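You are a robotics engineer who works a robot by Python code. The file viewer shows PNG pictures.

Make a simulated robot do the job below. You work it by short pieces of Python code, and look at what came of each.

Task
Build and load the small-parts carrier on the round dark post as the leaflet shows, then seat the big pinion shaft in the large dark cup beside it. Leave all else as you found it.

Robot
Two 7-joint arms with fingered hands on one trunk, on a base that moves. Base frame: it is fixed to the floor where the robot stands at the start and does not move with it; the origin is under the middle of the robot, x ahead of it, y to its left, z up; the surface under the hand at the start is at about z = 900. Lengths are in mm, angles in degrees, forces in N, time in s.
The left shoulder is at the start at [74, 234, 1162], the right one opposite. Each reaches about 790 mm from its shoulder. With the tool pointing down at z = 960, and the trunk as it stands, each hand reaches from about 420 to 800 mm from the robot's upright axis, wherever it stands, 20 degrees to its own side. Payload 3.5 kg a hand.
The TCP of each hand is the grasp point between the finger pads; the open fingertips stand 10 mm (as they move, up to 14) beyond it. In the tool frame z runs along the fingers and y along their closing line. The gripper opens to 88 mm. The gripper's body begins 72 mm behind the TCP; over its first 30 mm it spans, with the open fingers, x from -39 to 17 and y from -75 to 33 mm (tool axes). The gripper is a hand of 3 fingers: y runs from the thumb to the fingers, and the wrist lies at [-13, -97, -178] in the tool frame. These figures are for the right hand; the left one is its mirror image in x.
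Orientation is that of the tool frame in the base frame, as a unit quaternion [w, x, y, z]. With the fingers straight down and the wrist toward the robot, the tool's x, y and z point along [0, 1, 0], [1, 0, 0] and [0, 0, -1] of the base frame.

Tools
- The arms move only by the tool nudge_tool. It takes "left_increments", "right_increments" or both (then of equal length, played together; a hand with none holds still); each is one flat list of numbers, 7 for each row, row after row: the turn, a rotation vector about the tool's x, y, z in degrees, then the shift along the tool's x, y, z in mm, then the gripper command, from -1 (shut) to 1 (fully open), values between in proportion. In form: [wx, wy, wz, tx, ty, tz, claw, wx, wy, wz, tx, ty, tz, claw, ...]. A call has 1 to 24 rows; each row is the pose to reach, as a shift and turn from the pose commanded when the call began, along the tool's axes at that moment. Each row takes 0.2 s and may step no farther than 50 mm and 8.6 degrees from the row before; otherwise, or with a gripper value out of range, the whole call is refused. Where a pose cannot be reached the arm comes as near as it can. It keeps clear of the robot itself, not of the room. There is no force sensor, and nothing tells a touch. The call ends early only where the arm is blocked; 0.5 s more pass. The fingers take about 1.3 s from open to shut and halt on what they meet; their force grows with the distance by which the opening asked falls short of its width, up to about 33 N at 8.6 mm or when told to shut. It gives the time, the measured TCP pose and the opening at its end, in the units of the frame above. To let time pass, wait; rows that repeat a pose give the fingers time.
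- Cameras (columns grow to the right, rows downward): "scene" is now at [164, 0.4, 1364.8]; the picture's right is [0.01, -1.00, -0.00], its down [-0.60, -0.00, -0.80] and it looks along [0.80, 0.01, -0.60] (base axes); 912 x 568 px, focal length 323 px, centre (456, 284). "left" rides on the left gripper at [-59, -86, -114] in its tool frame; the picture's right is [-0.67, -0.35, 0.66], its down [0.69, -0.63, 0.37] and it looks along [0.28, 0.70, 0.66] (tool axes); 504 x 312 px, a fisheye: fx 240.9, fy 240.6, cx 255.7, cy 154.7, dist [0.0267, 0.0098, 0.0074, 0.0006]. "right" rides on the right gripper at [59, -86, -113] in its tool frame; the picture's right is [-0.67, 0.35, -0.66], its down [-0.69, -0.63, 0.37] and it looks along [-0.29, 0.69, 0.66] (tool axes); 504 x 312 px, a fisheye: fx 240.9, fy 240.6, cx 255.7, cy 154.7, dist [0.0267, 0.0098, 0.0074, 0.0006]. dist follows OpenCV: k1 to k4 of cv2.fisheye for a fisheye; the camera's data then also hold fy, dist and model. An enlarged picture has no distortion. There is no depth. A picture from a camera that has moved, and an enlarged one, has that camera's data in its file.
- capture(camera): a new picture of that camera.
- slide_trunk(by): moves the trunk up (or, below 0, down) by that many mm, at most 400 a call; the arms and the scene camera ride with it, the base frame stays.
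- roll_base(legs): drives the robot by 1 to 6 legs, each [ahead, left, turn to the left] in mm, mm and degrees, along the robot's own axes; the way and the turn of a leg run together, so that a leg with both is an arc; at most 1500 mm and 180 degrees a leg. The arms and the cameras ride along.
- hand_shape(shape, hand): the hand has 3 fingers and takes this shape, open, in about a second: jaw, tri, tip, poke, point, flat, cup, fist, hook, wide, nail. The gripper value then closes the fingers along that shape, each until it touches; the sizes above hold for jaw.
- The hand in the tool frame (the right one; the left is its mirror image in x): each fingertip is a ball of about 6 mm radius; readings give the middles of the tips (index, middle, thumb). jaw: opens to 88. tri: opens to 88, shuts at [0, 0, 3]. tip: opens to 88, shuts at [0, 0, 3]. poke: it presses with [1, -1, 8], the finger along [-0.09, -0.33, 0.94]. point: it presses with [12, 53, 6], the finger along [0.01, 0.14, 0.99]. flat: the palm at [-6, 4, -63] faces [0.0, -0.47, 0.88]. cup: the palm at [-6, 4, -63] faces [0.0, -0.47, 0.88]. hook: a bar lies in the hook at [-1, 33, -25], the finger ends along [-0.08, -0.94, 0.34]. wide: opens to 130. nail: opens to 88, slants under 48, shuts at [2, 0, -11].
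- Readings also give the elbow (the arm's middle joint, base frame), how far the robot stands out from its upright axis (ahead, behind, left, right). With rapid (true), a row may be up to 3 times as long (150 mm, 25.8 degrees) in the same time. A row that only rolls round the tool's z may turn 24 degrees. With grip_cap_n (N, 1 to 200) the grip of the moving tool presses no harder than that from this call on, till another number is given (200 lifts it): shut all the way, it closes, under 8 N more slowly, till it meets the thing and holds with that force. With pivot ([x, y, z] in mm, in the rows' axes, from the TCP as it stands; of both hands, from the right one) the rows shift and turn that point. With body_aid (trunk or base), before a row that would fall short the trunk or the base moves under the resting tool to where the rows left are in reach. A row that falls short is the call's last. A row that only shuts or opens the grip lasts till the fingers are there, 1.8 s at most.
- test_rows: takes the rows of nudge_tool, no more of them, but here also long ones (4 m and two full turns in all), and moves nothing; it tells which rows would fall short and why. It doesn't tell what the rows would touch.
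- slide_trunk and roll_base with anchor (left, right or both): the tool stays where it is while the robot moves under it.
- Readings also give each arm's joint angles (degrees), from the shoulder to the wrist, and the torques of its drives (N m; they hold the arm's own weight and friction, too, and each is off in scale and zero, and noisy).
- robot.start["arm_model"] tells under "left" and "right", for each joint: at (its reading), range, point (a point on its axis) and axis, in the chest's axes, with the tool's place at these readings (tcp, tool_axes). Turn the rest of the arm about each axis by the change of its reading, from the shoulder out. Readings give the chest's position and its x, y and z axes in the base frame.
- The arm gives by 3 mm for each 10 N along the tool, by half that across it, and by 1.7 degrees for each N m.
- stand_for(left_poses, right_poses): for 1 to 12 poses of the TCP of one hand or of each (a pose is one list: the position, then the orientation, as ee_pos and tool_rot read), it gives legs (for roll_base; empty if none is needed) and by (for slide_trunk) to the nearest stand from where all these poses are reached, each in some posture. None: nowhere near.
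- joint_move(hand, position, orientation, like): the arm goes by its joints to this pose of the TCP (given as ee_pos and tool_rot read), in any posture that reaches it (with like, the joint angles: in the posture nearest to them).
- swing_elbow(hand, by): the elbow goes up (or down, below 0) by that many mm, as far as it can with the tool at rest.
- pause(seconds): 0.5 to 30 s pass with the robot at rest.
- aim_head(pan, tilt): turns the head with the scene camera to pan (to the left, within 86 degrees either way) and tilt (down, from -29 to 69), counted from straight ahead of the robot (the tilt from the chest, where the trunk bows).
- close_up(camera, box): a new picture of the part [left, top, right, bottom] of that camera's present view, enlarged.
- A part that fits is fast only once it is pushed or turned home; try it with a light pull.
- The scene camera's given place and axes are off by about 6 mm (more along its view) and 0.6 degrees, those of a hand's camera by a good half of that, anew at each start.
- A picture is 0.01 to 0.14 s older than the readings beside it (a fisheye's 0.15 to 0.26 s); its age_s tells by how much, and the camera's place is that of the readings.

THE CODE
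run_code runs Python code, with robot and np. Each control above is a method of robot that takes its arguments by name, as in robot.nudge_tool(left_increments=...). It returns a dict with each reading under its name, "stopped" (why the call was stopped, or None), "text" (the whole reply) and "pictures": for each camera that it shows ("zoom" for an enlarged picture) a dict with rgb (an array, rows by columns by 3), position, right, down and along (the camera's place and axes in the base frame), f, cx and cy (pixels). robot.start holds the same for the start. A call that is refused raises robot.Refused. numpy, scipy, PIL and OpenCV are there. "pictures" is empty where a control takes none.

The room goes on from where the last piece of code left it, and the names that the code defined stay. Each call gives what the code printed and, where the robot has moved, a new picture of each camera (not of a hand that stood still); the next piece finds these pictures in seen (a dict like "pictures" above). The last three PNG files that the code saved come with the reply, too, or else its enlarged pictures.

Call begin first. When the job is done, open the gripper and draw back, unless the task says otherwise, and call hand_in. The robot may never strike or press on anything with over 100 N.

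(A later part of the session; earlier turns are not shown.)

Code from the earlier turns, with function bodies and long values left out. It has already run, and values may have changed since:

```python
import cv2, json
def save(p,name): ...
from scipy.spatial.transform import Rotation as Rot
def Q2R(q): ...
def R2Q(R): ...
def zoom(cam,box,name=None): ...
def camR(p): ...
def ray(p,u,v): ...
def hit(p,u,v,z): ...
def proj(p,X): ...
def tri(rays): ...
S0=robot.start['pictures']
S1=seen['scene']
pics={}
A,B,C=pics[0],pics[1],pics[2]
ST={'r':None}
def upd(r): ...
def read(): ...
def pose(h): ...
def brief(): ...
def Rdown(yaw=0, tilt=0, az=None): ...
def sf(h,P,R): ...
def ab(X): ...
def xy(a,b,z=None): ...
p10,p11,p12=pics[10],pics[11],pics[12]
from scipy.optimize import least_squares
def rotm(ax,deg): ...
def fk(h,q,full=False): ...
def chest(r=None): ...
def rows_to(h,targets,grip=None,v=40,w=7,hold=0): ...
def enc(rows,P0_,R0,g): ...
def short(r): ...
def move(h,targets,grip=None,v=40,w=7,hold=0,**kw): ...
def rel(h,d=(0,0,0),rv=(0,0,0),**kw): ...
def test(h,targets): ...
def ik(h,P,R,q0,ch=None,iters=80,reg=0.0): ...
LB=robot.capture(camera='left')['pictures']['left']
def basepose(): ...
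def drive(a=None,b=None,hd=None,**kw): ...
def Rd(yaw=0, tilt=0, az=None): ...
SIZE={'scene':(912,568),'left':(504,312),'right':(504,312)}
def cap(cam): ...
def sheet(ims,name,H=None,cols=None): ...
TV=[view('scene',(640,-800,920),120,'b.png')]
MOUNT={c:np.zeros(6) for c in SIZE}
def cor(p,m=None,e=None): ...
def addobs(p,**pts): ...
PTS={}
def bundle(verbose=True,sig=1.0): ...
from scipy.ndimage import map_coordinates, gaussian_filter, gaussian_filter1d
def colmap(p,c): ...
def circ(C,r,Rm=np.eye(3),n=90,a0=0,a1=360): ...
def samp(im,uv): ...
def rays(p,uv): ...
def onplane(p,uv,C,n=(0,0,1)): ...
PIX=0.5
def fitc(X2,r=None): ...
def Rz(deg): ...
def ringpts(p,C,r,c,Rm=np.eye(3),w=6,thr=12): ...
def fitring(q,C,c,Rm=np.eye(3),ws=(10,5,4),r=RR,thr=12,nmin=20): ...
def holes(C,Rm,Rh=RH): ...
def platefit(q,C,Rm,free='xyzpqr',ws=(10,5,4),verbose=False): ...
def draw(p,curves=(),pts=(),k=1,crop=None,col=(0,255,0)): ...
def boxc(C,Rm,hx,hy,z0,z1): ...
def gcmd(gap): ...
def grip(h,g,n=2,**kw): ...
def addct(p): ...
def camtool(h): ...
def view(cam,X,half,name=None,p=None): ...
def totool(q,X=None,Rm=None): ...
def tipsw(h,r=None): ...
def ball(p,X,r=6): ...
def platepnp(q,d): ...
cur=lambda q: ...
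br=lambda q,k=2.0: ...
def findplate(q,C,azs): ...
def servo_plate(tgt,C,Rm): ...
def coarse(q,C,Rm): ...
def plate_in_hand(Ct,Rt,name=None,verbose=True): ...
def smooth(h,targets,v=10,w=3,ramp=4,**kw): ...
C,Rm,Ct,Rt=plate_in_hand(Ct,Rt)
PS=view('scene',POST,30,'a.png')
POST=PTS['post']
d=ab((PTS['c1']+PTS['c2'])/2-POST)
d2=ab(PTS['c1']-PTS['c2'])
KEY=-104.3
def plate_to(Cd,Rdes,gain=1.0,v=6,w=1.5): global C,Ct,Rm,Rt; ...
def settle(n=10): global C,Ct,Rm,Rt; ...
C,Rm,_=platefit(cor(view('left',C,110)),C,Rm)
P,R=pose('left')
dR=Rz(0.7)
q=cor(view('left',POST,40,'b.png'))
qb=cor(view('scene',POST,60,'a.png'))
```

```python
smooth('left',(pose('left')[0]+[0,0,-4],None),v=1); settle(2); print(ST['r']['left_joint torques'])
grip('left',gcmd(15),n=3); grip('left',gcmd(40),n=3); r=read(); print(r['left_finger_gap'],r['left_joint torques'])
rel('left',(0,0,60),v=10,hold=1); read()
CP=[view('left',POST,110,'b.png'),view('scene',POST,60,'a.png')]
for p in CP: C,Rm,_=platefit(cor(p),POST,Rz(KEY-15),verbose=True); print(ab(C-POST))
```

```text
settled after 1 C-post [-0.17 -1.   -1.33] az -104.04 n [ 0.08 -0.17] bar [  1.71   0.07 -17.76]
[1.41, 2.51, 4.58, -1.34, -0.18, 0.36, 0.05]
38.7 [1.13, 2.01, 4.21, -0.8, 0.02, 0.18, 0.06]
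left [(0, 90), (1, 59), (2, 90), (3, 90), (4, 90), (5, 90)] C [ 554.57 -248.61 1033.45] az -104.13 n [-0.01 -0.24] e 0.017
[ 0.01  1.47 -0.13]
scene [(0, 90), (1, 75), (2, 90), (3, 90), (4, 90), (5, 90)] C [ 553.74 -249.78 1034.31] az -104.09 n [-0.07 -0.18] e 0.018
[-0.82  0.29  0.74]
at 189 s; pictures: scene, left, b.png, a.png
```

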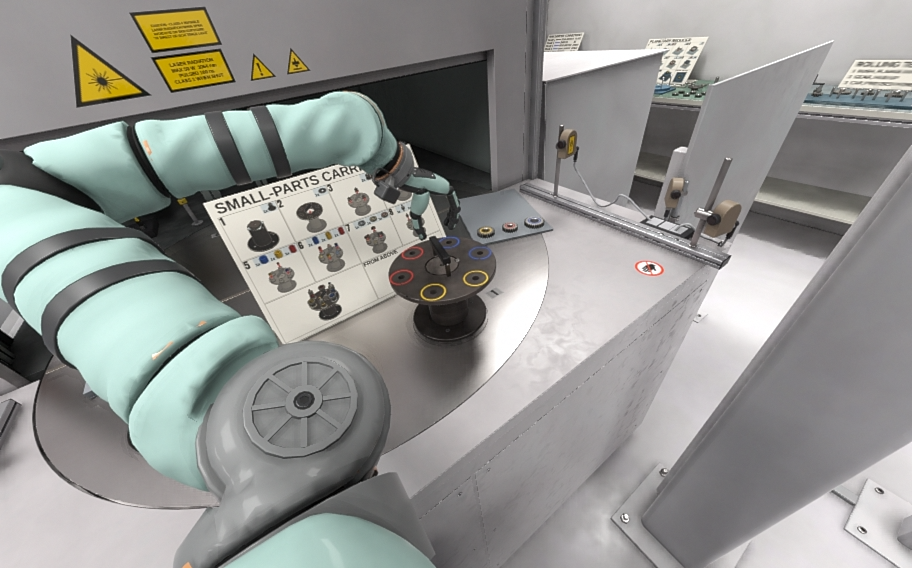

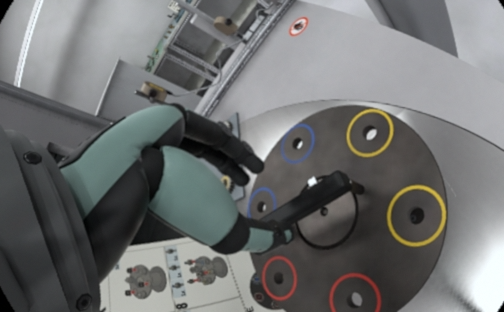

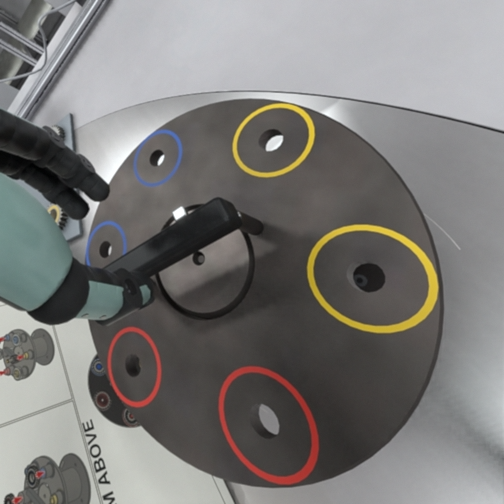

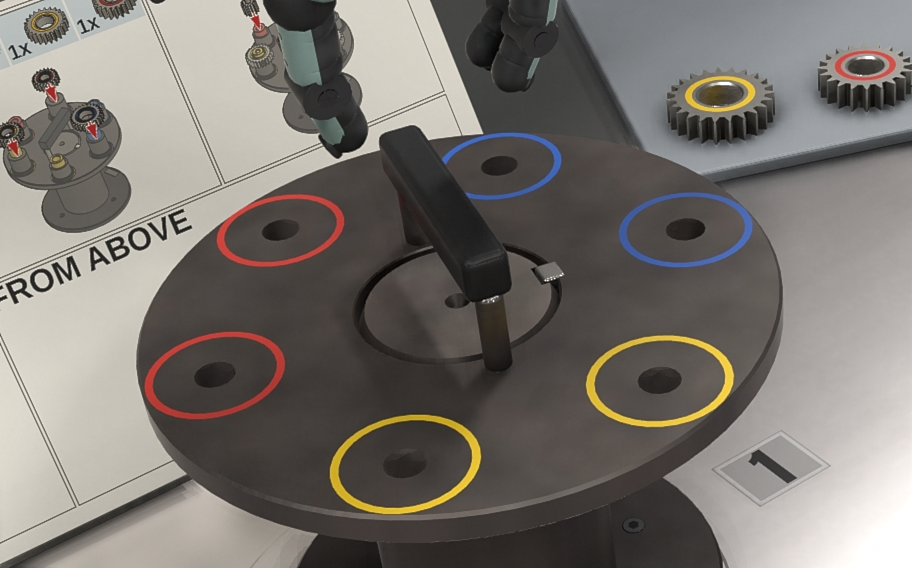

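```python
CAR=C.copy(); CAR=POST.copy(); CARR=Rz(-104.1-15)
cal=[]
for yaw,tilt,az,t in [(-90,25,0,(-30,0,100)),(-60,30,-60,(-30,20,110)),(-30,25,60,(-40,0,110)),(-20,20,-110,(-30,0,100)),(0,0,0,(-20,0,90)),(-40,20,140,(-20,0,100)),(-100,30,-100,(-30,30,110)),(-60,40,30,(-20,0,120))]:
    R=Rd(yaw,tilt,az); P=CAR-R@np.array(t,float); tx=test('left',(P,R)).split('\n')[0]; print(ab(P).round(),ab(P+R@[13,-97,-178]).round(),tx[:60])
    if tx.startswith('every'): cal.append((P,R))
```

```text
[ 539. -250. 1137.] [ 476. -153. 1304.] every row is in reach
[ 544. -172. 1119.] [ 469.  -16. 1224.] left hand would fall short: row 1 (row 1: joint 2 at its end
[ 549. -259. 1150.] [ 434. -265. 1317.] every row is in reach
[ 576. -191. 1117.] [ 510.  -90. 1280.] left hand would fall short: row 1 (row 1: joint 2 at its end
[ 555. -230. 1124.] [ 458. -217. 1302.] every row is in reach
[ 594. -257. 1128.] [ 579. -227. 1328.] every row is in reach
[ 598. -176. 1114.] [ 641.   -7. 1219.] left hand would fall short: row 1 (row 1: joint 2 at its end
[ 501. -281. 1138.] [ 362. -249. 1283.] every row is in reach
at 189 s; pictures: scene
```

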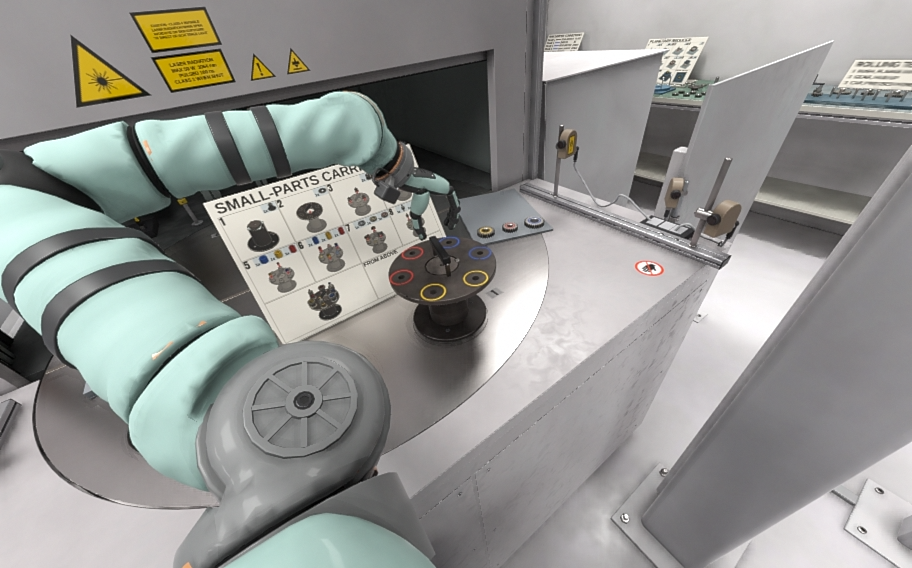

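```python
rel('left',(0,0,30)); drive(52,200,-105); robot.aim_head(pan=45,tilt=30); read()
for yaw,tilt,az,t in [(-90,25,0,(-30,0,100)),(-60,30,-60,(-30,20,110)),(-30,25,60,(-40,0,110)),(-20,20,-110,(-30,0,100)),(0,0,0,(-20,0,90)),(-40,20,140,(-20,0,100)),(-100,30,-100,(-30,30,110)),(-60,40,30,(-20,0,120)),(-60,0,0,(-20,0,90))]:
    R=Rd(yaw,tilt,az); P=CAR-R@np.array(t,float); tx=test('left',(P,R)).split('\n')[0]
    if not tx.startswith('every'): print('skip',tx[:90]); continue
    move('left',(P,R),hold=1); read(); p=view('left',CAR,110); CP.append(p)
    C,Rm,_=platefit(cor(p),CAR,CARR,verbose=True); print(ST['r']['left_elbow'])
p=view('scene',CAR,100,'a.png'); CP.append(p); platefit(cor(p),CAR,CARR,verbose=True); brief()
```

```text
drive [] now a,b [ 52.36 199.45] -104.9 t 191.0
left [(0, 90), (1, 76), (2, 90), (3, 90), (4, 90), (5, 90)] C [ 554.52 -248.65 1033.04] az -104.07 n [ 0.02 -0.1 ] e 0.020
[580.4, -35.1, 1267.1]
left [(0, 90), (2, 56), (3, 90), (4, 90), (5, 90)] C [ 555.08 -251.13 1033.8 ] az -104.22 n [ 0.1  -0.11] e 0.015
[576.6, 113.3, 1293.2]
left [(0, 90), (1, 90), (2, 67), (3, 90), (4, 90), (5, 90)] C [ 556.83 -249.27 1033.19] az -103.98 n [ 0.21 -0.02] e 0.021
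[522.4, -146.6, 1254.6]
left [(0, 90), (1, 86), (2, 90), (3, 65), (4, 90), (5, 90)] C [ 556.97 -251.73 1033.15] az -104.23 n [0.17 0.01] e 0.015
[585.6, 45.5, 1282.8]
left [(0, 90), (1, 90), (2, 83), (3, 45), (4, 90), (5, 90)] C [ 555.81 -250.37 1033.11] az -104.09 n [0.17 0.07] e 0.018
[554.3, -102.8, 1248.3]
left [(0, 90), (1, 90), (2, 58), (3, 90), (4, 90), (5, 90)] C [ 556.22 -251.13 1032.79] az -104.16 n [ 0.15 -0.06] e 0.015
[560.8, -99.7, 1239.5]
left [(1, 61), (2, 77), (3, 90), (4, 90), (5, 90)] C [ 554.49 -249.92 1032.54] az -104.17 n [-0.03 -0.18] e 0.023
[600.7, 115.5, 1217.3]
left [(0, 90), (1, 87), (2, 47), (3, 90), (4, 90), (5, 90)] C [ 554.74 -250.7  1030.92] az -104.14 n [ 0.21 -0.02] e 0.021
[511.1, -166.8, 1218.6]
left [(0, 90), (1, 90), (2, 48), (3, 90), (4, 90), (5, 90)] C [ 555.01 -251.04 1032.96] az -104.09 n [ 0.2  -0.24] e 0.017
[578.0, -10.9, 1290.6]
scene [(0, 90), (1, 53), (2, 90), (3, 90), (4, 90), (5, 90)] C [ 553.59 -249.29 1034.38] az -104.07 n [-0.1  -0.17] e 0.018
left [ 491.4 -377.3 1121.7] [0.0, 0.991, 0.131, 0.0] gap 38.9 q [48.1, 119.5, -36.7, 105.5, 110.9, -72.8, 67.5] elb [578.0, -10.9, 1290.6]
right [-310.7 -196.6 1184.5] [-0.002, 0.992, -0.13, 0.001] gap 87.7 q [150.2, 93.9, -121.3, 114.4, -105.5, 77.8, -156.1] elb [-401.6, 165.5, 1330.2]
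base [102.2, 178.8, -104.9] chest [98.7, 170.2, 1156.4] [-0.2552, -0.9578, -0.1322] trunk [-232.0, 222.0] out [537.0, 257.0, 577.0, 558.0] t 215.8
at 216 s; pictures: scene, right, left, a.png
```

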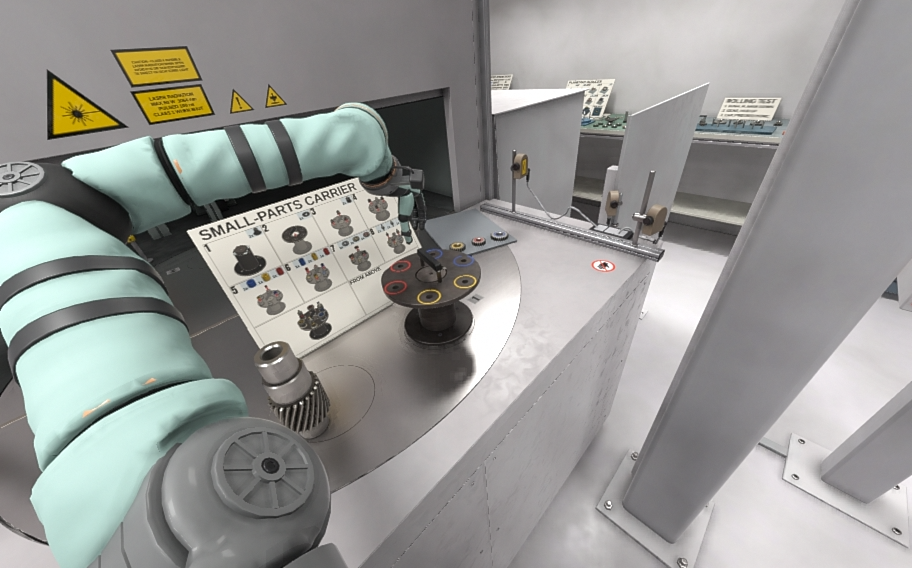

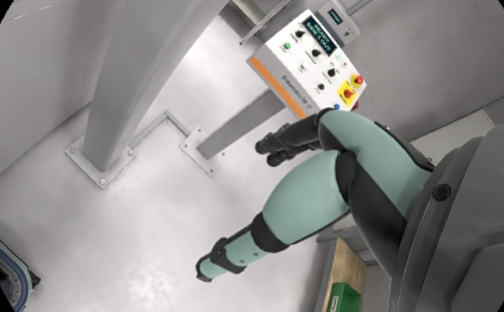

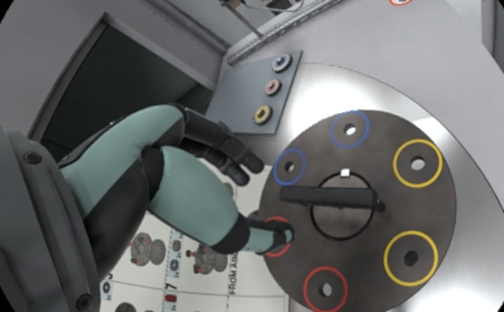

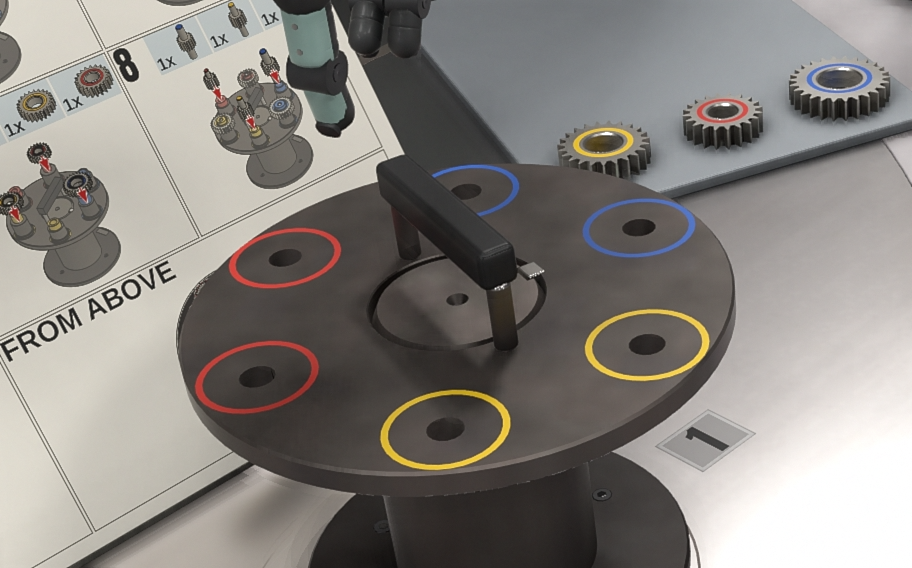

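```python
HE=[]
for grp,ps,C0,R0 in [(0,CP,CAR,CARR),(1,TV,xy(861.5,-627.5,919),Rz(-87.8))]:
    for p in ps:
        q=cor(p); C,Rm,g=platefit(q,C0,R0); Rc=camR(q); HE.append((grp,p,Rc.T@(C-q['position']),Rc.T@Rm))
def handeye():
    cams=list(SIZE); pri={'scene':np.r_[[4,4,6],[.4]*3],'left':np.r_[[2.3,2.3,3.5],[.25]*3],'right':np.r_[[2.3,2.3,3.5],[.25]*3]}
    def f(x):
        M=x[:18].reshape(3,6); s=x[18]; O=x[19:].reshape(-1,4); out=[]
        for g,p,c,Rr in HE:
            q=cor(p,M[cams.index(p['cam'])]); Rc=camR(q)
            out+=[(q['position']+Rc@c*s-O[g,:3])/0.75,np.degrees(Rot.from_matrix(Rc@Rr@Rz(O[g,3]).T).as_rotvec())/0.06]
        return np.concatenate(out+[M[i]/pri[c] for i,c in enumerate(cams)])
    x0=np.r_[np.concatenate([MOUNT[c] for c in cams]),1,CAR,-119.1,xy(861.5,-627.5,919),-87.8]
    s=least_squares(f,x0,x_scale='jac'); sd=np.sqrt(np.diag(np.linalg.inv(s.jac.T@s.jac)))
    for i,c in enumerate(cams): print(c,s.x[6*i:6*i+6],'+-',sd[6*i:6*i+6])
    print('scale %.4f +- %.4f'%(s.x[18],sd[18]),'car',ab(s.x[19:22]),s.x[22]+15,sd[19:23],'trayplate',ab(s.x[23:26]),'rms',s.fun.std())
    return s.x
x=handeye()
```

```text
scene [-1.89 -0.54  1.15  0.44 -0.01 -0.29] +- [0.79 0.73 1.36 0.03 0.04 0.04]
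left [ 0.27  1.9   3.66 -0.02  0.16 -0.15] +- [0.56 0.41 0.61 0.04 0.02 0.03]
right [ 0.  0.  0.  0.  0. -0.] +- [2.3  2.3  3.5  0.25 0.25 0.25]
scale 1.0007 +- 0.0018 car [ 556.18 -249.05 1033.32] -104.1362605028514 [0.41 0.41 0.62 0.04] trayplate [ 862.78 -626.49  919.5 ] rms 0.7224559811915577
at 216 s; pictures: none, as the robot has not moved
```

```python
for i,c in enumerate(SIZE): MOUNT[c]=x[6*i:6*i+6]
CAR=x[19:22].copy(); CARR=Rz(x[22])
cs=lambda p,c='scene':cor(dict(p,cam=c))
s0=cs(S0['scene'])
print('sensor1 top',ab(tri([ray(s0,117,299),ray(cs(B),395,172),ray(cs(p10),731,175)])[0]))
print('sensor2 top',ab(tri([ray(cs(pics[2]),136,301),ray(cs(B),548,143)])[0]), ab(hit(cs(pics[2]),163,392,930)))
SH=tri([ray(s0,519,295),ray(cs(S1),255,276),ray(cs(seen['scene']),272,352),ray(cs(LB,'left'),234.5,22)]); print('shaft',ab(SH[0]),SH[1])
def elbows(h,path):
    q=np.array(ST['r'][h+'_joint angles']); cp,cR=chest(); rows,g=rows_to(h,path)
    for k,(P,R) in enumerate(rows):
        q,e=ik(h,P,R,q); _,_,pts,_=fk(h,q,True)
        if k%3==0 or k==len(rows)-1: print(ab(P).round(),'elbow',ab(cR@pts[3]+cp).round(),q.round(),round(e,1))
path=[(xy(620,-150,1160),Rd(-50)),(xy(680,80,1160),Rd(-10)),(xy(790,300,1090),Rd(0))]
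print(test('left',path).split('\n')[0]); elbows('left',path)
```

```text
sensor1 top [ 336.56  516.05 1117.37]
sensor2 top [ 547.73  376.36 1164.51] [708.94 508.51 930.  ]
shaft [ 527.05   54.32 1079.45] [1.5045969591888755, 0.17770460133469523, 1.3604239815944243, 0.9218483101441398]
left hand would fall short: row 2, 3 (row 2: joint 2 at its end (1 is at the shoulder); short by 101.0 mm and 17.0 degrees; another posture of the arm reaches the last pose; with body_aid the robot looks for a place from which the rows are in reach)
[ 588. -208. 1134.] elbow [ 546.  167. 1316.] [ 48. 127. -41. 107. 115. -69.  65.] 0.0
[ 630. -112. 1160.] elbow [ 505.  244. 1341.] [ 60. 144. -56. 113. 120. -68.  66.] 0.0
[ 660.    3. 1160.] elbow [ 567.  233. 1149.] [ 145.  144.  -94.  118.  126. -154.  111.] 26.3
[ 696.  111. 1150.] elbow [ 548.  276. 1214.] [ 114.  144.  -77.  103.  140. -161.  118.] 116.0
[ 743.  206. 1120.] elbow [ 571.  200. 1125.] [ 167.  144.  -68.   72.   81. -161.   61.] 92.4
[ 790.  300. 1090.] elbow [ 568.  211. 1123.] [ 167.  144.  -45.   67.   53. -149.   32.] 51.9
at 216 s; pictures: scene
```

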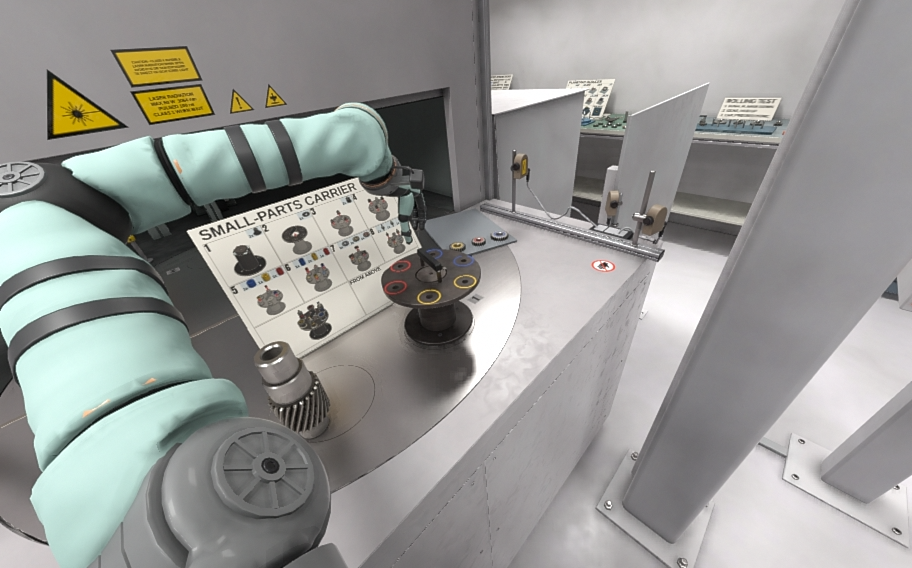

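```python
move('left',(xy(640,-150,1160),Rd(-20)),grip=gcmd(60)); print(ST['r']['left_joint angles'],ab(ST['r']['left_elbow']))
drive(54,400,-105); robot.aim_head(pan=85,tilt=25); read()
path=[(xy(740,180,1140),Rd(-10)),(xy(850,330,1070),Rd(0))]
print(test('left',path).split('\n')[0]); elbows('left',path); brief()
```

```text
[40.8, 136.0, -37.4, 104.9, 119.0, -84.9, 99.4] [ 519.24  183.34 1348.8 ]
drive [] now a,b [ 57.97 399.52] -104.9 t 219.5
left hand would fall short: row 2 (row 2: joint 2 at its end (1 is at the shoulder); short by 154.0 mm and 8.0 degrees; another posture of the arm reaches the last pose; with body_aid the robot looks for a place from which the rows are in reach)
[ 662.   71. 1156.] elbow [ 515.  394. 1352.] [ 44. 139. -44. 105. 118. -81.  97.] 0.0
[ 720.  153. 1144.] elbow [ 512.  448. 1330.] [ 63. 144. -67. 105. 113. -80.  90.] 0.1
[ 784.  240. 1112.] elbow [ 533.  475. 1270.] [ 88. 144. -87.  96. 105. -89.  84.] 18.2
[ 850.  330. 1070.] elbow [ 498.  373. 1373.] [ 20. 144. -94.  86. 161. -26.  25.] 1.2
left [ 632.  -123.7 1159.5] [0.0, 0.888, 0.46, -0.001] gap 60.6 q [40.5, 135.7, -37.0, 104.6, 119.1, -85.2, 99.3] elb [600.4, 229.3, 1349.2]
right [-257.2   -7.1 1184. ] [-0.001, 0.992, -0.13, 0.001] gap 87.7 q [150.5, 93.9, -121.2, 114.2, -105.4, 78.1, -156.4] elb [-348.8, 358.1, 1329.7]
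base [159.4, 370.7, -104.9] chest [152.0, 360.7, 1155.1] [-0.2552, -0.9576, -0.1337] trunk [-232.0, 223.0] out [536.0, 255.0, 651.0, 558.0] t 221.5
at 222 s; pictures: scene, right, left
```

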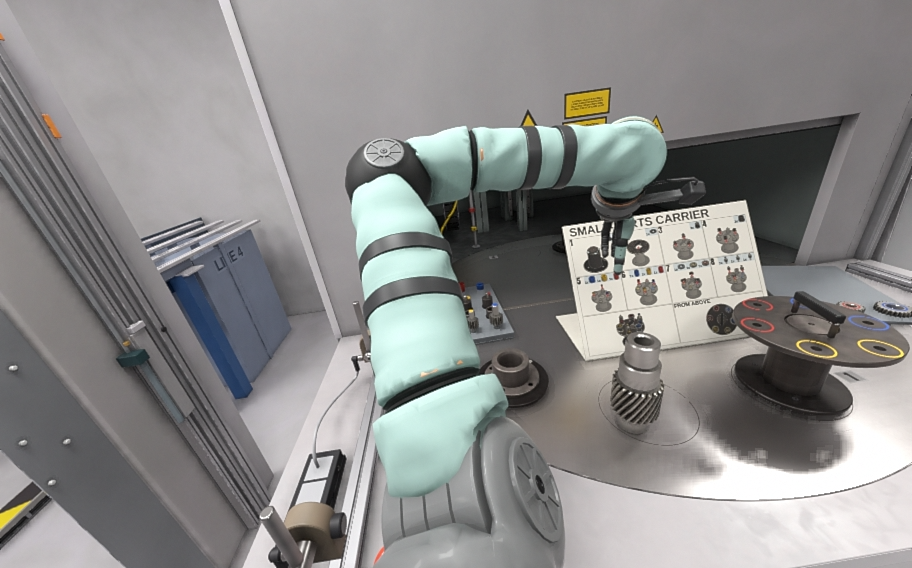

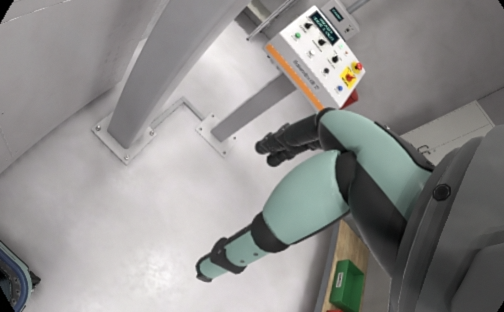

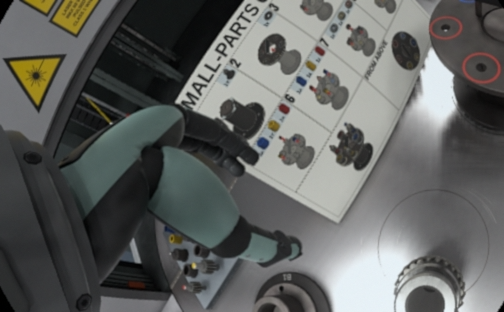

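```python
for path in ([(xy(690,90,1100),Rd(-20)),(xy(790,200,1060),Rd(-10)),(xy(860,300,1050),Rd(0))],
             [(xy(720,130,1100),Rd(-20)),(xy(850,230,1060),Rd(-10)),(xy(900,330,1050),Rd(0))],
             [(xy(720,130,1100),Rd(-20)),(xy(850,230,1060),Rd(-10)),(xy(962,273,1040),Rd(-5)),(xy(962,273,950),Rd(-5))],
             [(xy(720,130,1100),Rd(-20)),(xy(850,230,1060),Rd(-10)),(xy(962,333,1040),Rd(0)),(xy(962,333,950),Rd(0))],
             [(xy(720,130,1100),Rd(-20)),(xy(850,230,1060),Rd(-10)),(xy(965,214,1040),Rd(-10)),(xy(965,214,950),Rd(-10))]):
    print(test('left',path).split('\n')[0])
elbows('left',path)
```

```text
every row is in reach
every row is in reach
every row is in reach
every row is in reach
every row is in reach
[ 662.   66. 1145.] elbow [ 520.  392. 1347.] [ 45. 137. -46. 106. 116. -79.  96.] 0.0
[ 720.  130. 1100.] elbow [ 512.  427. 1342.] [ 53. 143. -69. 107. 108. -62.  82.] 0.0
[ 798.  190. 1076.] elbow [ 521.  432. 1328.] [ 57. 141. -83.  95. 109. -53.  70.] 0.0
[ 888.  225. 1053.] elbow [ 555.  401. 1290.] [ 64. 130. -97.  70. 119. -50.  52.] 0.1
[ 965.  214. 1010.] elbow [ 591.  304. 1193.] [ 32. 102. -83.  21. 160. -55.  21.] 0.1
[965. 214. 950.] elbow [ 594.  305. 1166.] [ 24.  98. -79.  23. 161. -47.  20.] 0.2
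at 222 s; pictures: scene
```

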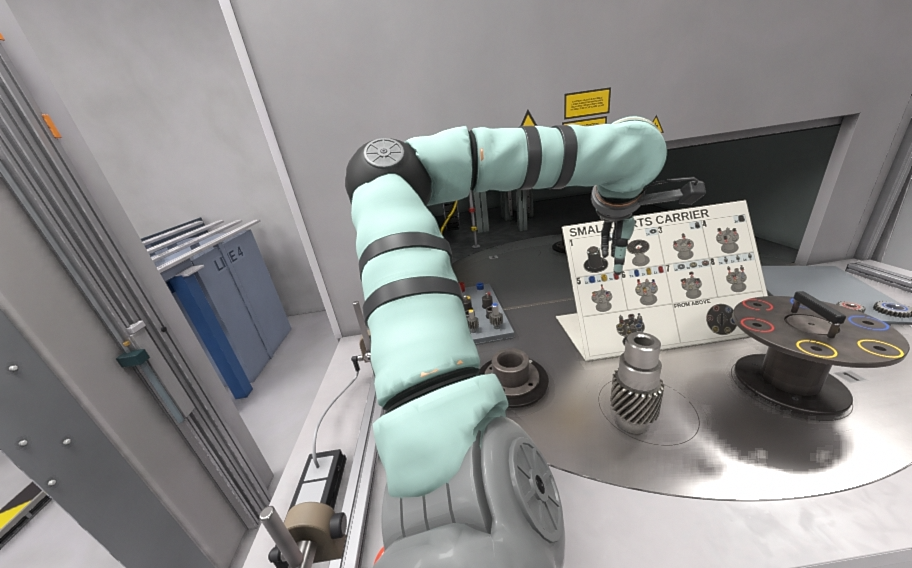

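```python
move('left',[(xy(720,130,1100),Rd(-20)),(xy(850,230,1060),Rd(-10))],grip=1.0)
LV=[]
for P,R in [(xy(880,330,1050),Rd(0)),(xy(940,350,1030),Rd(0)),(xy(930,270,1035),Rd(20))]:
    print(test('left',(P,R)).split('\n')[0])
    move('left',(P,R),v=25,hold=1); read(); LV.append(view('left',xy(960,273,940),130))
brief()
for p,n in zip(LV,'abc'): sheet([p],n+'.png',H=900)
```

```text
every row is in reach
every row is in reach
every row is in reach
left [ 970.2   21.7 1034.9] [0.002, 0.675, 0.738, 0.001] gap 82.3 q [62.7, 120.8, -102.7, 52.6, 120.8, -62.1, 78.3] elb [644.3, 198.7, 1264.2]
right [-257.5   -6.5 1185. ] [-0.001, 0.992, -0.13, 0.001] gap 87.7 q [150.5, 93.9, -121.1, 114.1, -105.4, 78.1, -156.4] elb [-346.7, 357.4, 1331.6]
base [159.4, 370.7, -104.9] chest [153.5, 360.0, 1154.8] [-0.2553, -0.9576, -0.1336] trunk [-232.0, 223.0] out [536.0, 255.0, 937.0, 557.0] t 230.5
at 231 s; pictures: scene, left, a.png, b.png, c.png
```

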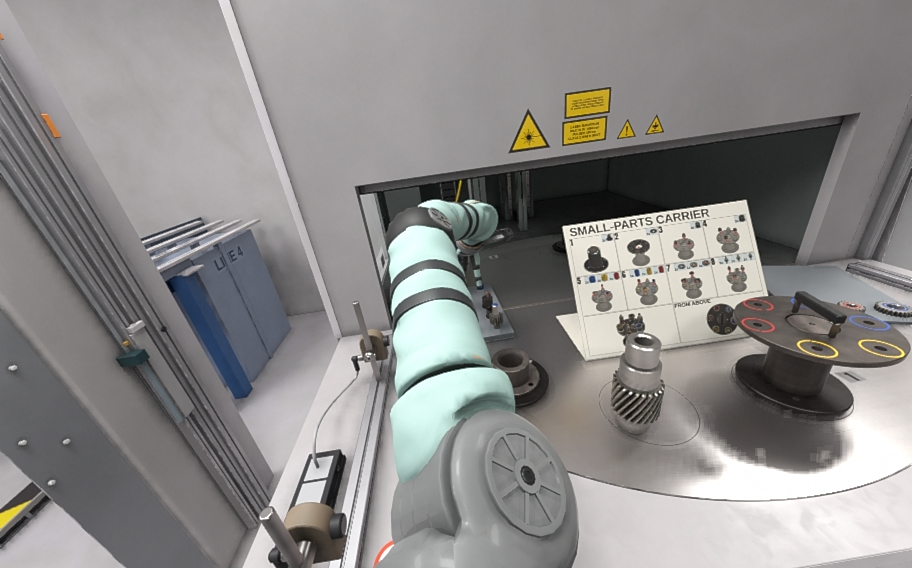

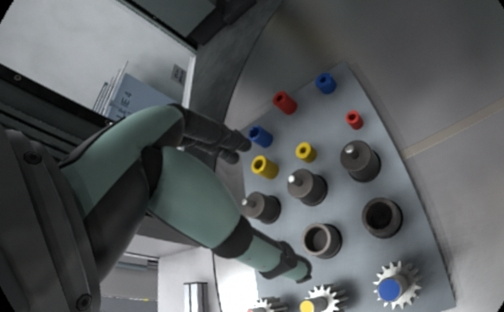

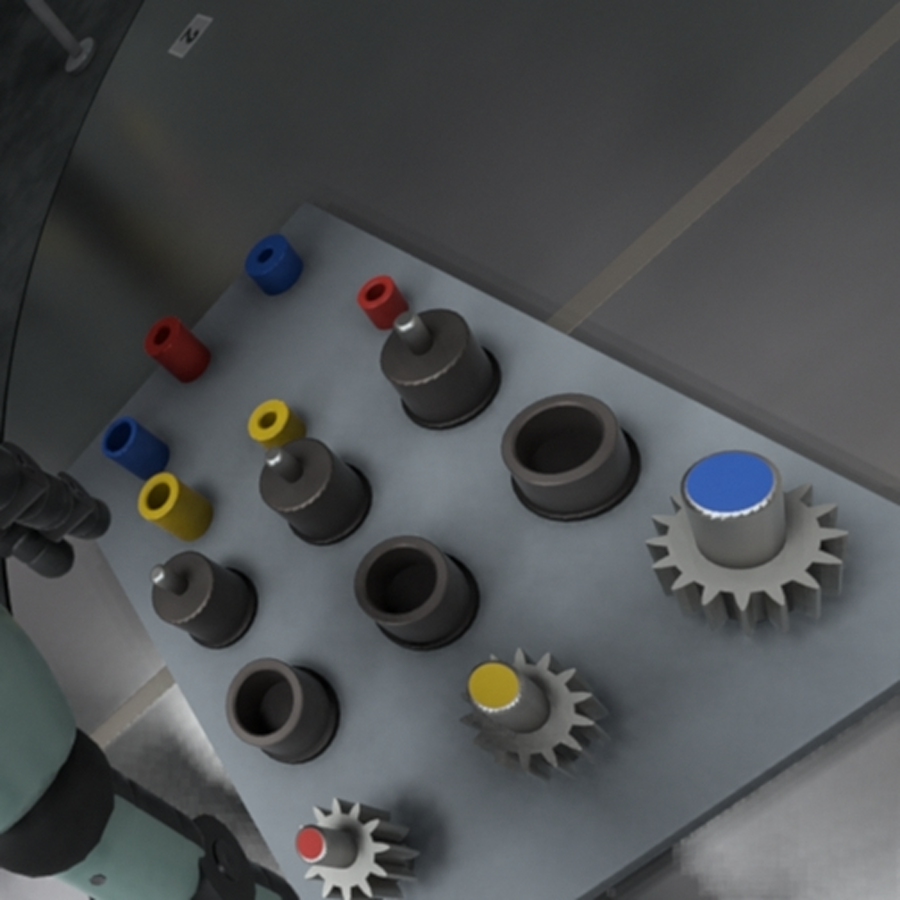

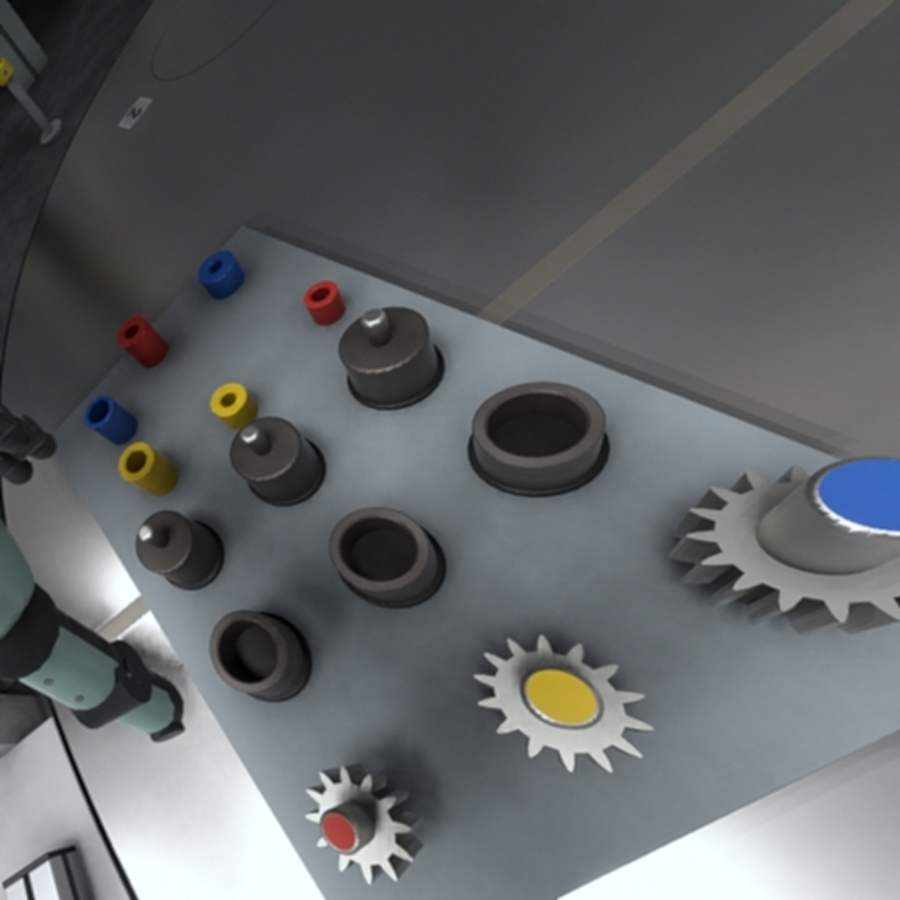

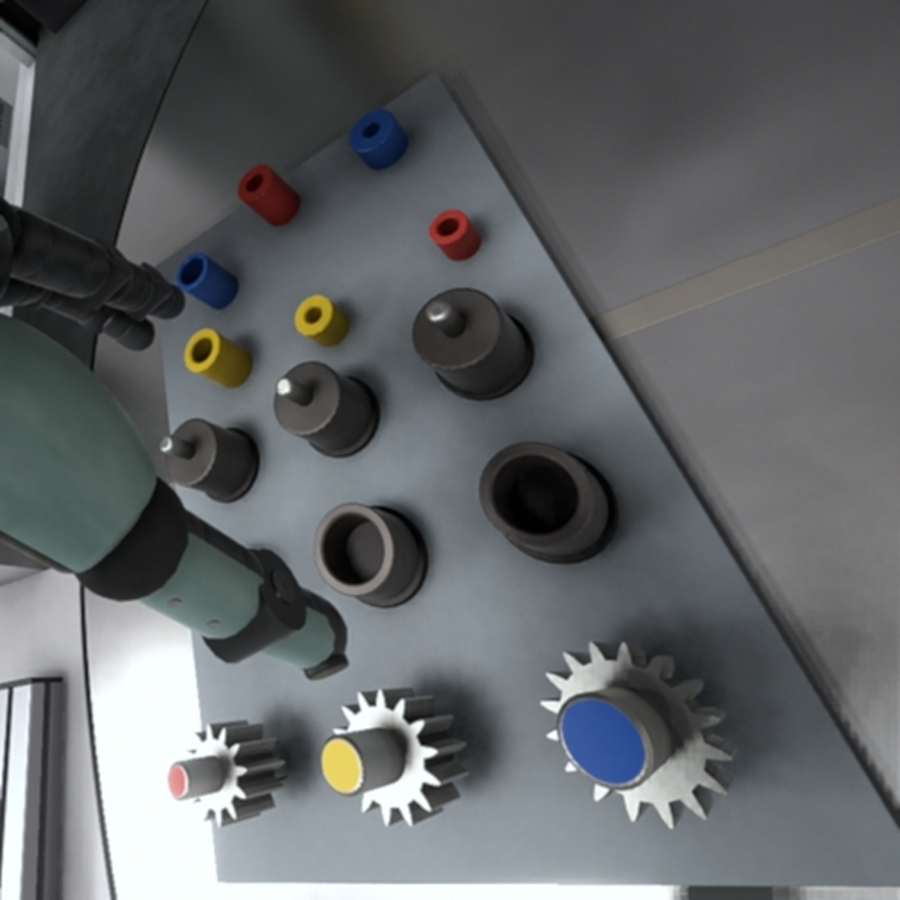

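```python
ob={'pin3':[(407,320),(374,317),(438,312)],'pin2':[(273,457),(249,433),(285,386)],'pin1':[(159,574),(146,533),(167,445)],
'cup3':[(560,442),(538,424),(536,497)],'cup2':[(402,579),(378,549),(353,549)],'cup1':[(264,703),(249,652),None],
'pinionB':[(731,484),None,(603,740)],'pinionY':[(493,685),(560,698),(341,766)],'pinionR':[(311,844),(339,831),(178,780)],
'shortB':[(265,255),(216,267),(371,131)],'shortR':[(376,293),(321,293),(449,227)],'shortY':[(269,420),(229,400),(314,315)],
'longR':[(162,337),(132,332),(255,183)],'longB':[(121,436),(100,412),(192,272)],'longY':[(159,497),(136,461),(203,349)],'trayBR':[(305,202),(243,226),(436,72)]}
TOP={}
for k,v in ob.items():
    X,e=tri([ray(cor(p),*(np.array(uv)*504/900)) for p,uv in zip(LV,v) if uv]); TOP[k]=X; print(k,ab(X),np.round(e,1))
Za=view('left',TOP['pin3']-[0,0,25],32); Zb=view('left',TOP['cup2']-[0,0,12],30); Zc=view('left',TOP['pin2']-[0,0,25],32)
sheet([br(Za,1.3),br(Zb,1.3),br(Zc,1.3)],'a.png')
```

```text
pin3 [975.18 224.98 965.08] [0.2 0.3 0.3]
pin2 [974.99 287.49 963.13] [0.7 0.6 0.1]
pin1 [972.04 349.33 963.75] [0.1 0.2 0.3]
cup3 [916.98 223.28 942.16] [0.8 0.7 0.2]
cup2 [915.88 285.23 942.14] [0.1 0.5 0.6]
cup1 [912.25 346.65 944.81] [0.5 0.5]
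pinionB [860.14 221.65 985.61] [0.2 0.2]
pinionY [858.09 283.82 981.29] [0.2 0.5 0.4]
pinionR [856.51 346.08 974.22] [0.3 0.5 0.5]
shortB [1097.73  228.94  935.99] [0.7 0.6 0.3]
shortR [1025.91  215.23  935.38] [0.9 0.8 0.2]
shortY [1017.93  281.04  934.62] [0.4 0.5 0.5]
longR [1103.31  290.35  944.96] [0.7 0.7 0.4]
longB [1070.53  337.18  946.62] [0.2 0.3 0.5]
longY [1023.69  338.24  943.95] [0.6 0.6 0.4]
trayBR [1126.86  193.75  918.45] [0.8 0.6 0.3]
at 231 s; pictures: a.png
```

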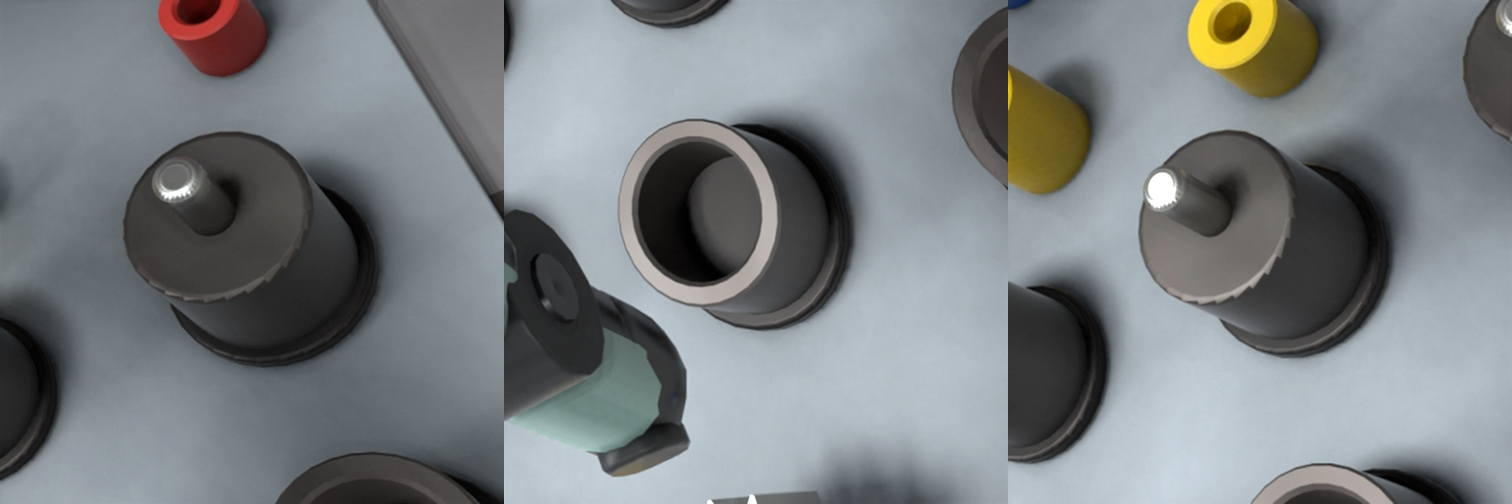

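```python
def axR(n):
    n=np.array(n,float); n/=np.linalg.norm(n); ax=np.cross([0,0,1.],n); s=np.linalg.norm(ax)
    return np.eye(3) if s<1e-9 else Rot.from_rotvec(ax/s*np.arctan2(s,n[2])).as_matrix()
def geom(md,o,n=72):
    """md: dict(solid=[(ri,ro,z0,z1)],circ=[(r,z)],sil=[(r,z0,z1)]); o camera in part frame -> points,tangents,ids"""
    P=[];T=[];I=[]; t=np.linspace(0,2*np.pi,n,endpoint=False)
    for k,(r,z) in enumerate(md['circ']):
        m=int(np.clip(r*5,24,90)); t=np.linspace(0,2*np.pi,m,endpoint=False) if md.get('m') is None else np.linspace(0,2*np.pi,md['m'][k],endpoint=False)
        P.append(np.c_[r*np.cos(t),r*np.sin(t),0*t+z]); T.append(np.c_[-np.sin(t),np.cos(t),0*t]); I+=[k]*len(t)
    d=np.hypot(o[0],o[1]); a=np.arctan2(o[1],o[0])
    for k,(r,z0,z1) in enumerate(md['sil']):
        b=np.arccos(min(r/d,1)); z=np.linspace(z0,z1,16)
        for sg in(1,-1):
            P.append(np.c_[0*z+r*np.cos(a+sg*b),0*z+r*np.sin(a+sg*b),z]); T.append(np.tile([0,0,sg*1.],(16,1))); I+=[100+k]*16
    return np.vstack(P),np.vstack(T),np.array(I)
def visible(md,P,o,eps=0.25):
    d=o-P; d/=np.linalg.norm(d,axis=1)[:,None]; s=np.r_[np.arange(0.4,6,0.4),np.arange(6,90,1.0)]
    X=P[:,None]+d[:,None]*s[None,:,None]; r=np.hypot(X[...,0],X[...,1]); z=X[...,2]; ins=np.zeros(r.shape,bool)
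    for ri,ro,z0,z1 in md['solid']: ins|=(r>(ri+eps if ri>0 else -1))&(r<ro-eps)&(z>z0+eps*0.4)&(z<z1-eps*0.4)
    return ~ins.any(1)
def logim(q):
    if '_lg' not in q: q['_lg']=[gaussian_filter(np.log(q['rgb'][...,c].astype(float)+25),0.8) for c in range(3)]
    return q['_lg']
def capsule_hit(P,o,caps):
    out=np.zeros(len(P),bool)
    d=o-P; L=np.linalg.norm(d,axis=1); d=d/L[:,None]
    for A_,B_,r in caps:
        for t in np.linspace(0,1,max(2,int(np.linalg.norm(B_-A_)/3)+1)):
            c=A_+(B_-A_)*t; s=np.clip(((c-P)*d).sum(1),0,L); out|=np.linalg.norm(P+d*s[:,None]-c,axis=1)<r
    return out
def findedges(q,uv,nr,w,thr=0.012):
    s=np.arange(-w-1,w+1.01,0.5); U=uv[:,None]+nr[:,None]*s[None,:,None]; tg=np.c_[-nr[:,1],nr[:,0]]
    V=np.stack([np.mean([samp(im,U+tg[:,None]*k-PIX) for k in(-1.5,0,1.5)],0) for im in logim(q)],-1)
    G=np.linalg.norm(V[:,2:]-V[:,:-2],axis=2)/np.sqrt(3); s=s[1:-1]; bad=np.isnan(G).any(1); G=np.nan_to_num(G)
    pk=(G[:,1:-1]>=G[:,:-2])&(G[:,1:-1]>=G[:,2:]); sc=np.where(pk,np.minimum(G[:,1:-1],0.15)**0.7*np.exp(-0.5*(s[1:-1]/(0.7*w))**2),0)
    i=sc.argmax(1)+1; k=np.arange(len(uv)); g0,g1,g2=G[k,i-1],G[k,i],G[k,i+1]
    off=s[i]+0.25*(g0-g2)/np.minimum(g0-2*g1+g2,-1e-9); ok=(~bad)&(g1>thr)&(sc.max(1)>0)
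    return uv+nr*off[:,None],ok,g1
def fitpart(qs,mk,d0,C,n=(0,0,1),free='xyz',dims=(),ws=(2.5,1.5,0.8,0.5,0.4),caps=None,shift=False,prior=None):
    """mk(d)->model. ws in mm. shift: let each view after the first have its own small offset"""
    d=dict(d0); C=np.array(C,float); n=np.array(n,float); nv=len(qs)
    names=list(free)+list(dims); x=np.zeros(len(names)+(3*nv if shift else 0))
    m0=mk(d); mm=[int(np.clip(r*5,24,90)) for r,z in m0['circ']]
    def state(x):
        v=dict(zip(names,x)); dd={k:d[k]+v.get('%s'%k,0) if k in dims else d[k] for k in d}
        nn=n+np.radians([v.get('p',0),v.get('q',0),0]); md=mk(dd); md['m']=mm
        return C+[v.get('x',0),v.get('y',0),v.get('z',0)],axR(nn),md,dd
    def pts(x,j):
        C2,R2,md,dd=state(x)
        if shift: C2=C2+x[len(names)+3*j:len(names)+3*j+3]
        o=R2.T@(qs[j]['position']-C2); P,T,I=geom(md,o); return P@R2.T+C2,T@R2.T,I,P,o,md
    for w in ws:
        M=[]
        for j,q in enumerate(qs):
            W,T,I,P,o,md=pts(x,j); vis=visible(md,P,o)
            if caps is not None: vis&=~capsule_hit(W,q['position'],caps)
            uv=proj(q,W); t=proj(q,W+0.1*T)-uv; t/=np.linalg.norm(t,axis=1)[:,None]+1e-12; nr=np.c_[t[:,1],-t[:,0]]
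            sc=((C-q['position'])@q['along'])/q['f']*((C-q['position'])@q['along'])/np.linalg.norm(C-q['position'])
            e,ok,g=findedges(q,uv,nr,max(2.0,w/sc)); ok&=vis; M.append((ok,e[ok],nr[ok],sc,np.sqrt(np.minimum(g[ok],0.06)/0.06),vis.sum()))
        def f(x):
            o=[((proj(q,pts(x,j)[0][M[j][0]])-M[j][1])*M[j][2]).sum(1)*M[j][3]*M[j][4] for j,q in enumerate(qs)]
            o.append(x[len(names):]*0.15); o.append(x[:len(names)]*np.array([(prior or {}).get(k,0.01) for k in names]))
            return np.concatenate(o)
        s=least_squares(f,x,loss='cauchy',f_scale=max(0.08,w/4),max_nfev=15); x=s.x
    C2,R2,md,dd=state(x); nres=sum(m[0].sum() for m in M); r_=np.abs(s.fun[:nres])
    try: sd=np.sqrt(np.diag(np.linalg.inv(s.jac.T@s.jac)))[:len(names)]*0.15
    except Exception: sd=None
    vp=[]
    for j,q in enumerate(qs):
        W,T,I,P,o,md=pts(x,j); vis=visible(md,P,o)
        if caps is not None: vis&=~capsule_hit(W,q['position'],caps)
        vp.append(proj(q,W[vis]))
    return dict(C=C2,n=R2[:,2],d=dd,med=float(np.median(r_)),inl=[(int((np.abs(((vq-m[1])*m[2]).sum(1)*m[3])<0.25).sum()),int(m[5])) for m,vq in zip(M,[proj(q,pts(x,j)[0][M[j][0]]) for j,q in enumerate(qs)])],sd=sd,uv=vp,sh=x[len(names):].reshape(-1,3))
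def show(qs,F,name,gain=1.5,H=504,half=None,cols=None):
    ims=[]
    for j,q in enumerate(qs):
        uv=np.vstack([f['uv'][j] for f in (F if isinstance(F,list) else [F])]); c=(uv.max(0)+uv.min(0))/2; h=half or max((uv.max(0)-uv.min(0)).max()*0.62,50)
        k=H/(2*h); A_=np.array([[k,0,H/2-k*c[0]+0.5*k-0.5],[0,k,H/2-k*c[1]+0.5*k-0.5]])
        im=cv2.warpAffine(np.clip(255*(q['rgb']/255.)**(1/gain),0,255).astype(np.uint8),A_,(H,H),flags=cv2.INTER_CUBIC)
        for p_ in (uv-c)*k+H/2-0.5: cv2.circle(im,tuple((p_*16).round().astype(int).tolist()),14,(0,255,0),-1,cv2.LINE_AA,4)
        ims.append(im)
    sheet(ims,name,cols=cols)
def mk_pin(d):
    return dict(solid=[(0,d['rf'],0,d['hf']),(0,d['rb'],0,d['hb']),(0,d['rp'],0,d['hp'])],
      circ=[(d['rf'],0.3),(d['rb'],d['hb']),(d['rp'],d['hp'])],sil=[(d['rb'],d['hf']+2,d['hb']-1),(d['rp'],d['hb']+1,d['hp']-1)])
def mk_cup(d):
    return dict(solid=[(0,d['rf'],0,d['hf']),(d['ri'],d['rb'],0,d['hb'])],
      circ=[(d['rf'],0.3),(d['rb'],d['hb']),(d['ri'],d['hb'])],sil=[(d['rb'],d['hf']+2,d['hb']-1)])
DP=dict(rf=17.5,hf=2.5,rb=15,hb=30,rp=3.8,hp=44); DC=dict(rf=17.5,hf=2.5,rb=15,hb=23,ri=11.5)
TZ=919.5
for k,mk,D,Z in [('pin3',mk_pin,DP,Za),('pin2',mk_pin,DP,Zc),('cup2',mk_cup,DC,Zb)]:
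    qs=[cor(p) for p in [Z]+LV]
    F=fitpart(qs,mk,D,np.r_[TOP[k][:2],TZ],dims=[k_ for k_ in D if k_!='hf'],shift=True,ws=(3,2,1.5,1,0.6,0.5))
    print(k,ab(F['C']),{a:round(b,2) for a,b in F['d'].items()},F['med'],F['inl']); show(qs[:3],F,{'pin3':'a','pin2':'b','cup2':'c'}[k]+'.png',H=400)
```

```text
pin3 [976.04 225.03 919.3 ] {'rf': np.float64(17.63), 'hf': 2.5, 'rb': np.float64(15.35), 'hb': np.float64(29.1), 'rp': np.float64(3.93), 'hp': np.float64(45.02)} 0.08298124628209927 [(177, 211), (160, 203), (155, 205), (142, 211)]
pin2 [974.55 287.24 919.03] {'rf': np.float64(17.72), 'hf': 2.5, 'rb': np.float64(15.4), 'hb': np.float64(29.17), 'rp': np.float64(3.86), 'hp': np.float64(45.0)} 0.11455529855866178 [(162, 204), (146, 204), (132, 210), (127, 204)]
cup2 [916.38 285.5  919.26] {'rf': np.float64(17.78), 'hf': 2.5, 'rb': np.float64(15.59), 'hb': np.float64(22.86), 'ri': np.float64(11.68)} 0.13830958531616527 [(170, 212), (159, 212), (138, 213), (120, 212)]
at 231 s; pictures: a.png, b.png, c.png
```

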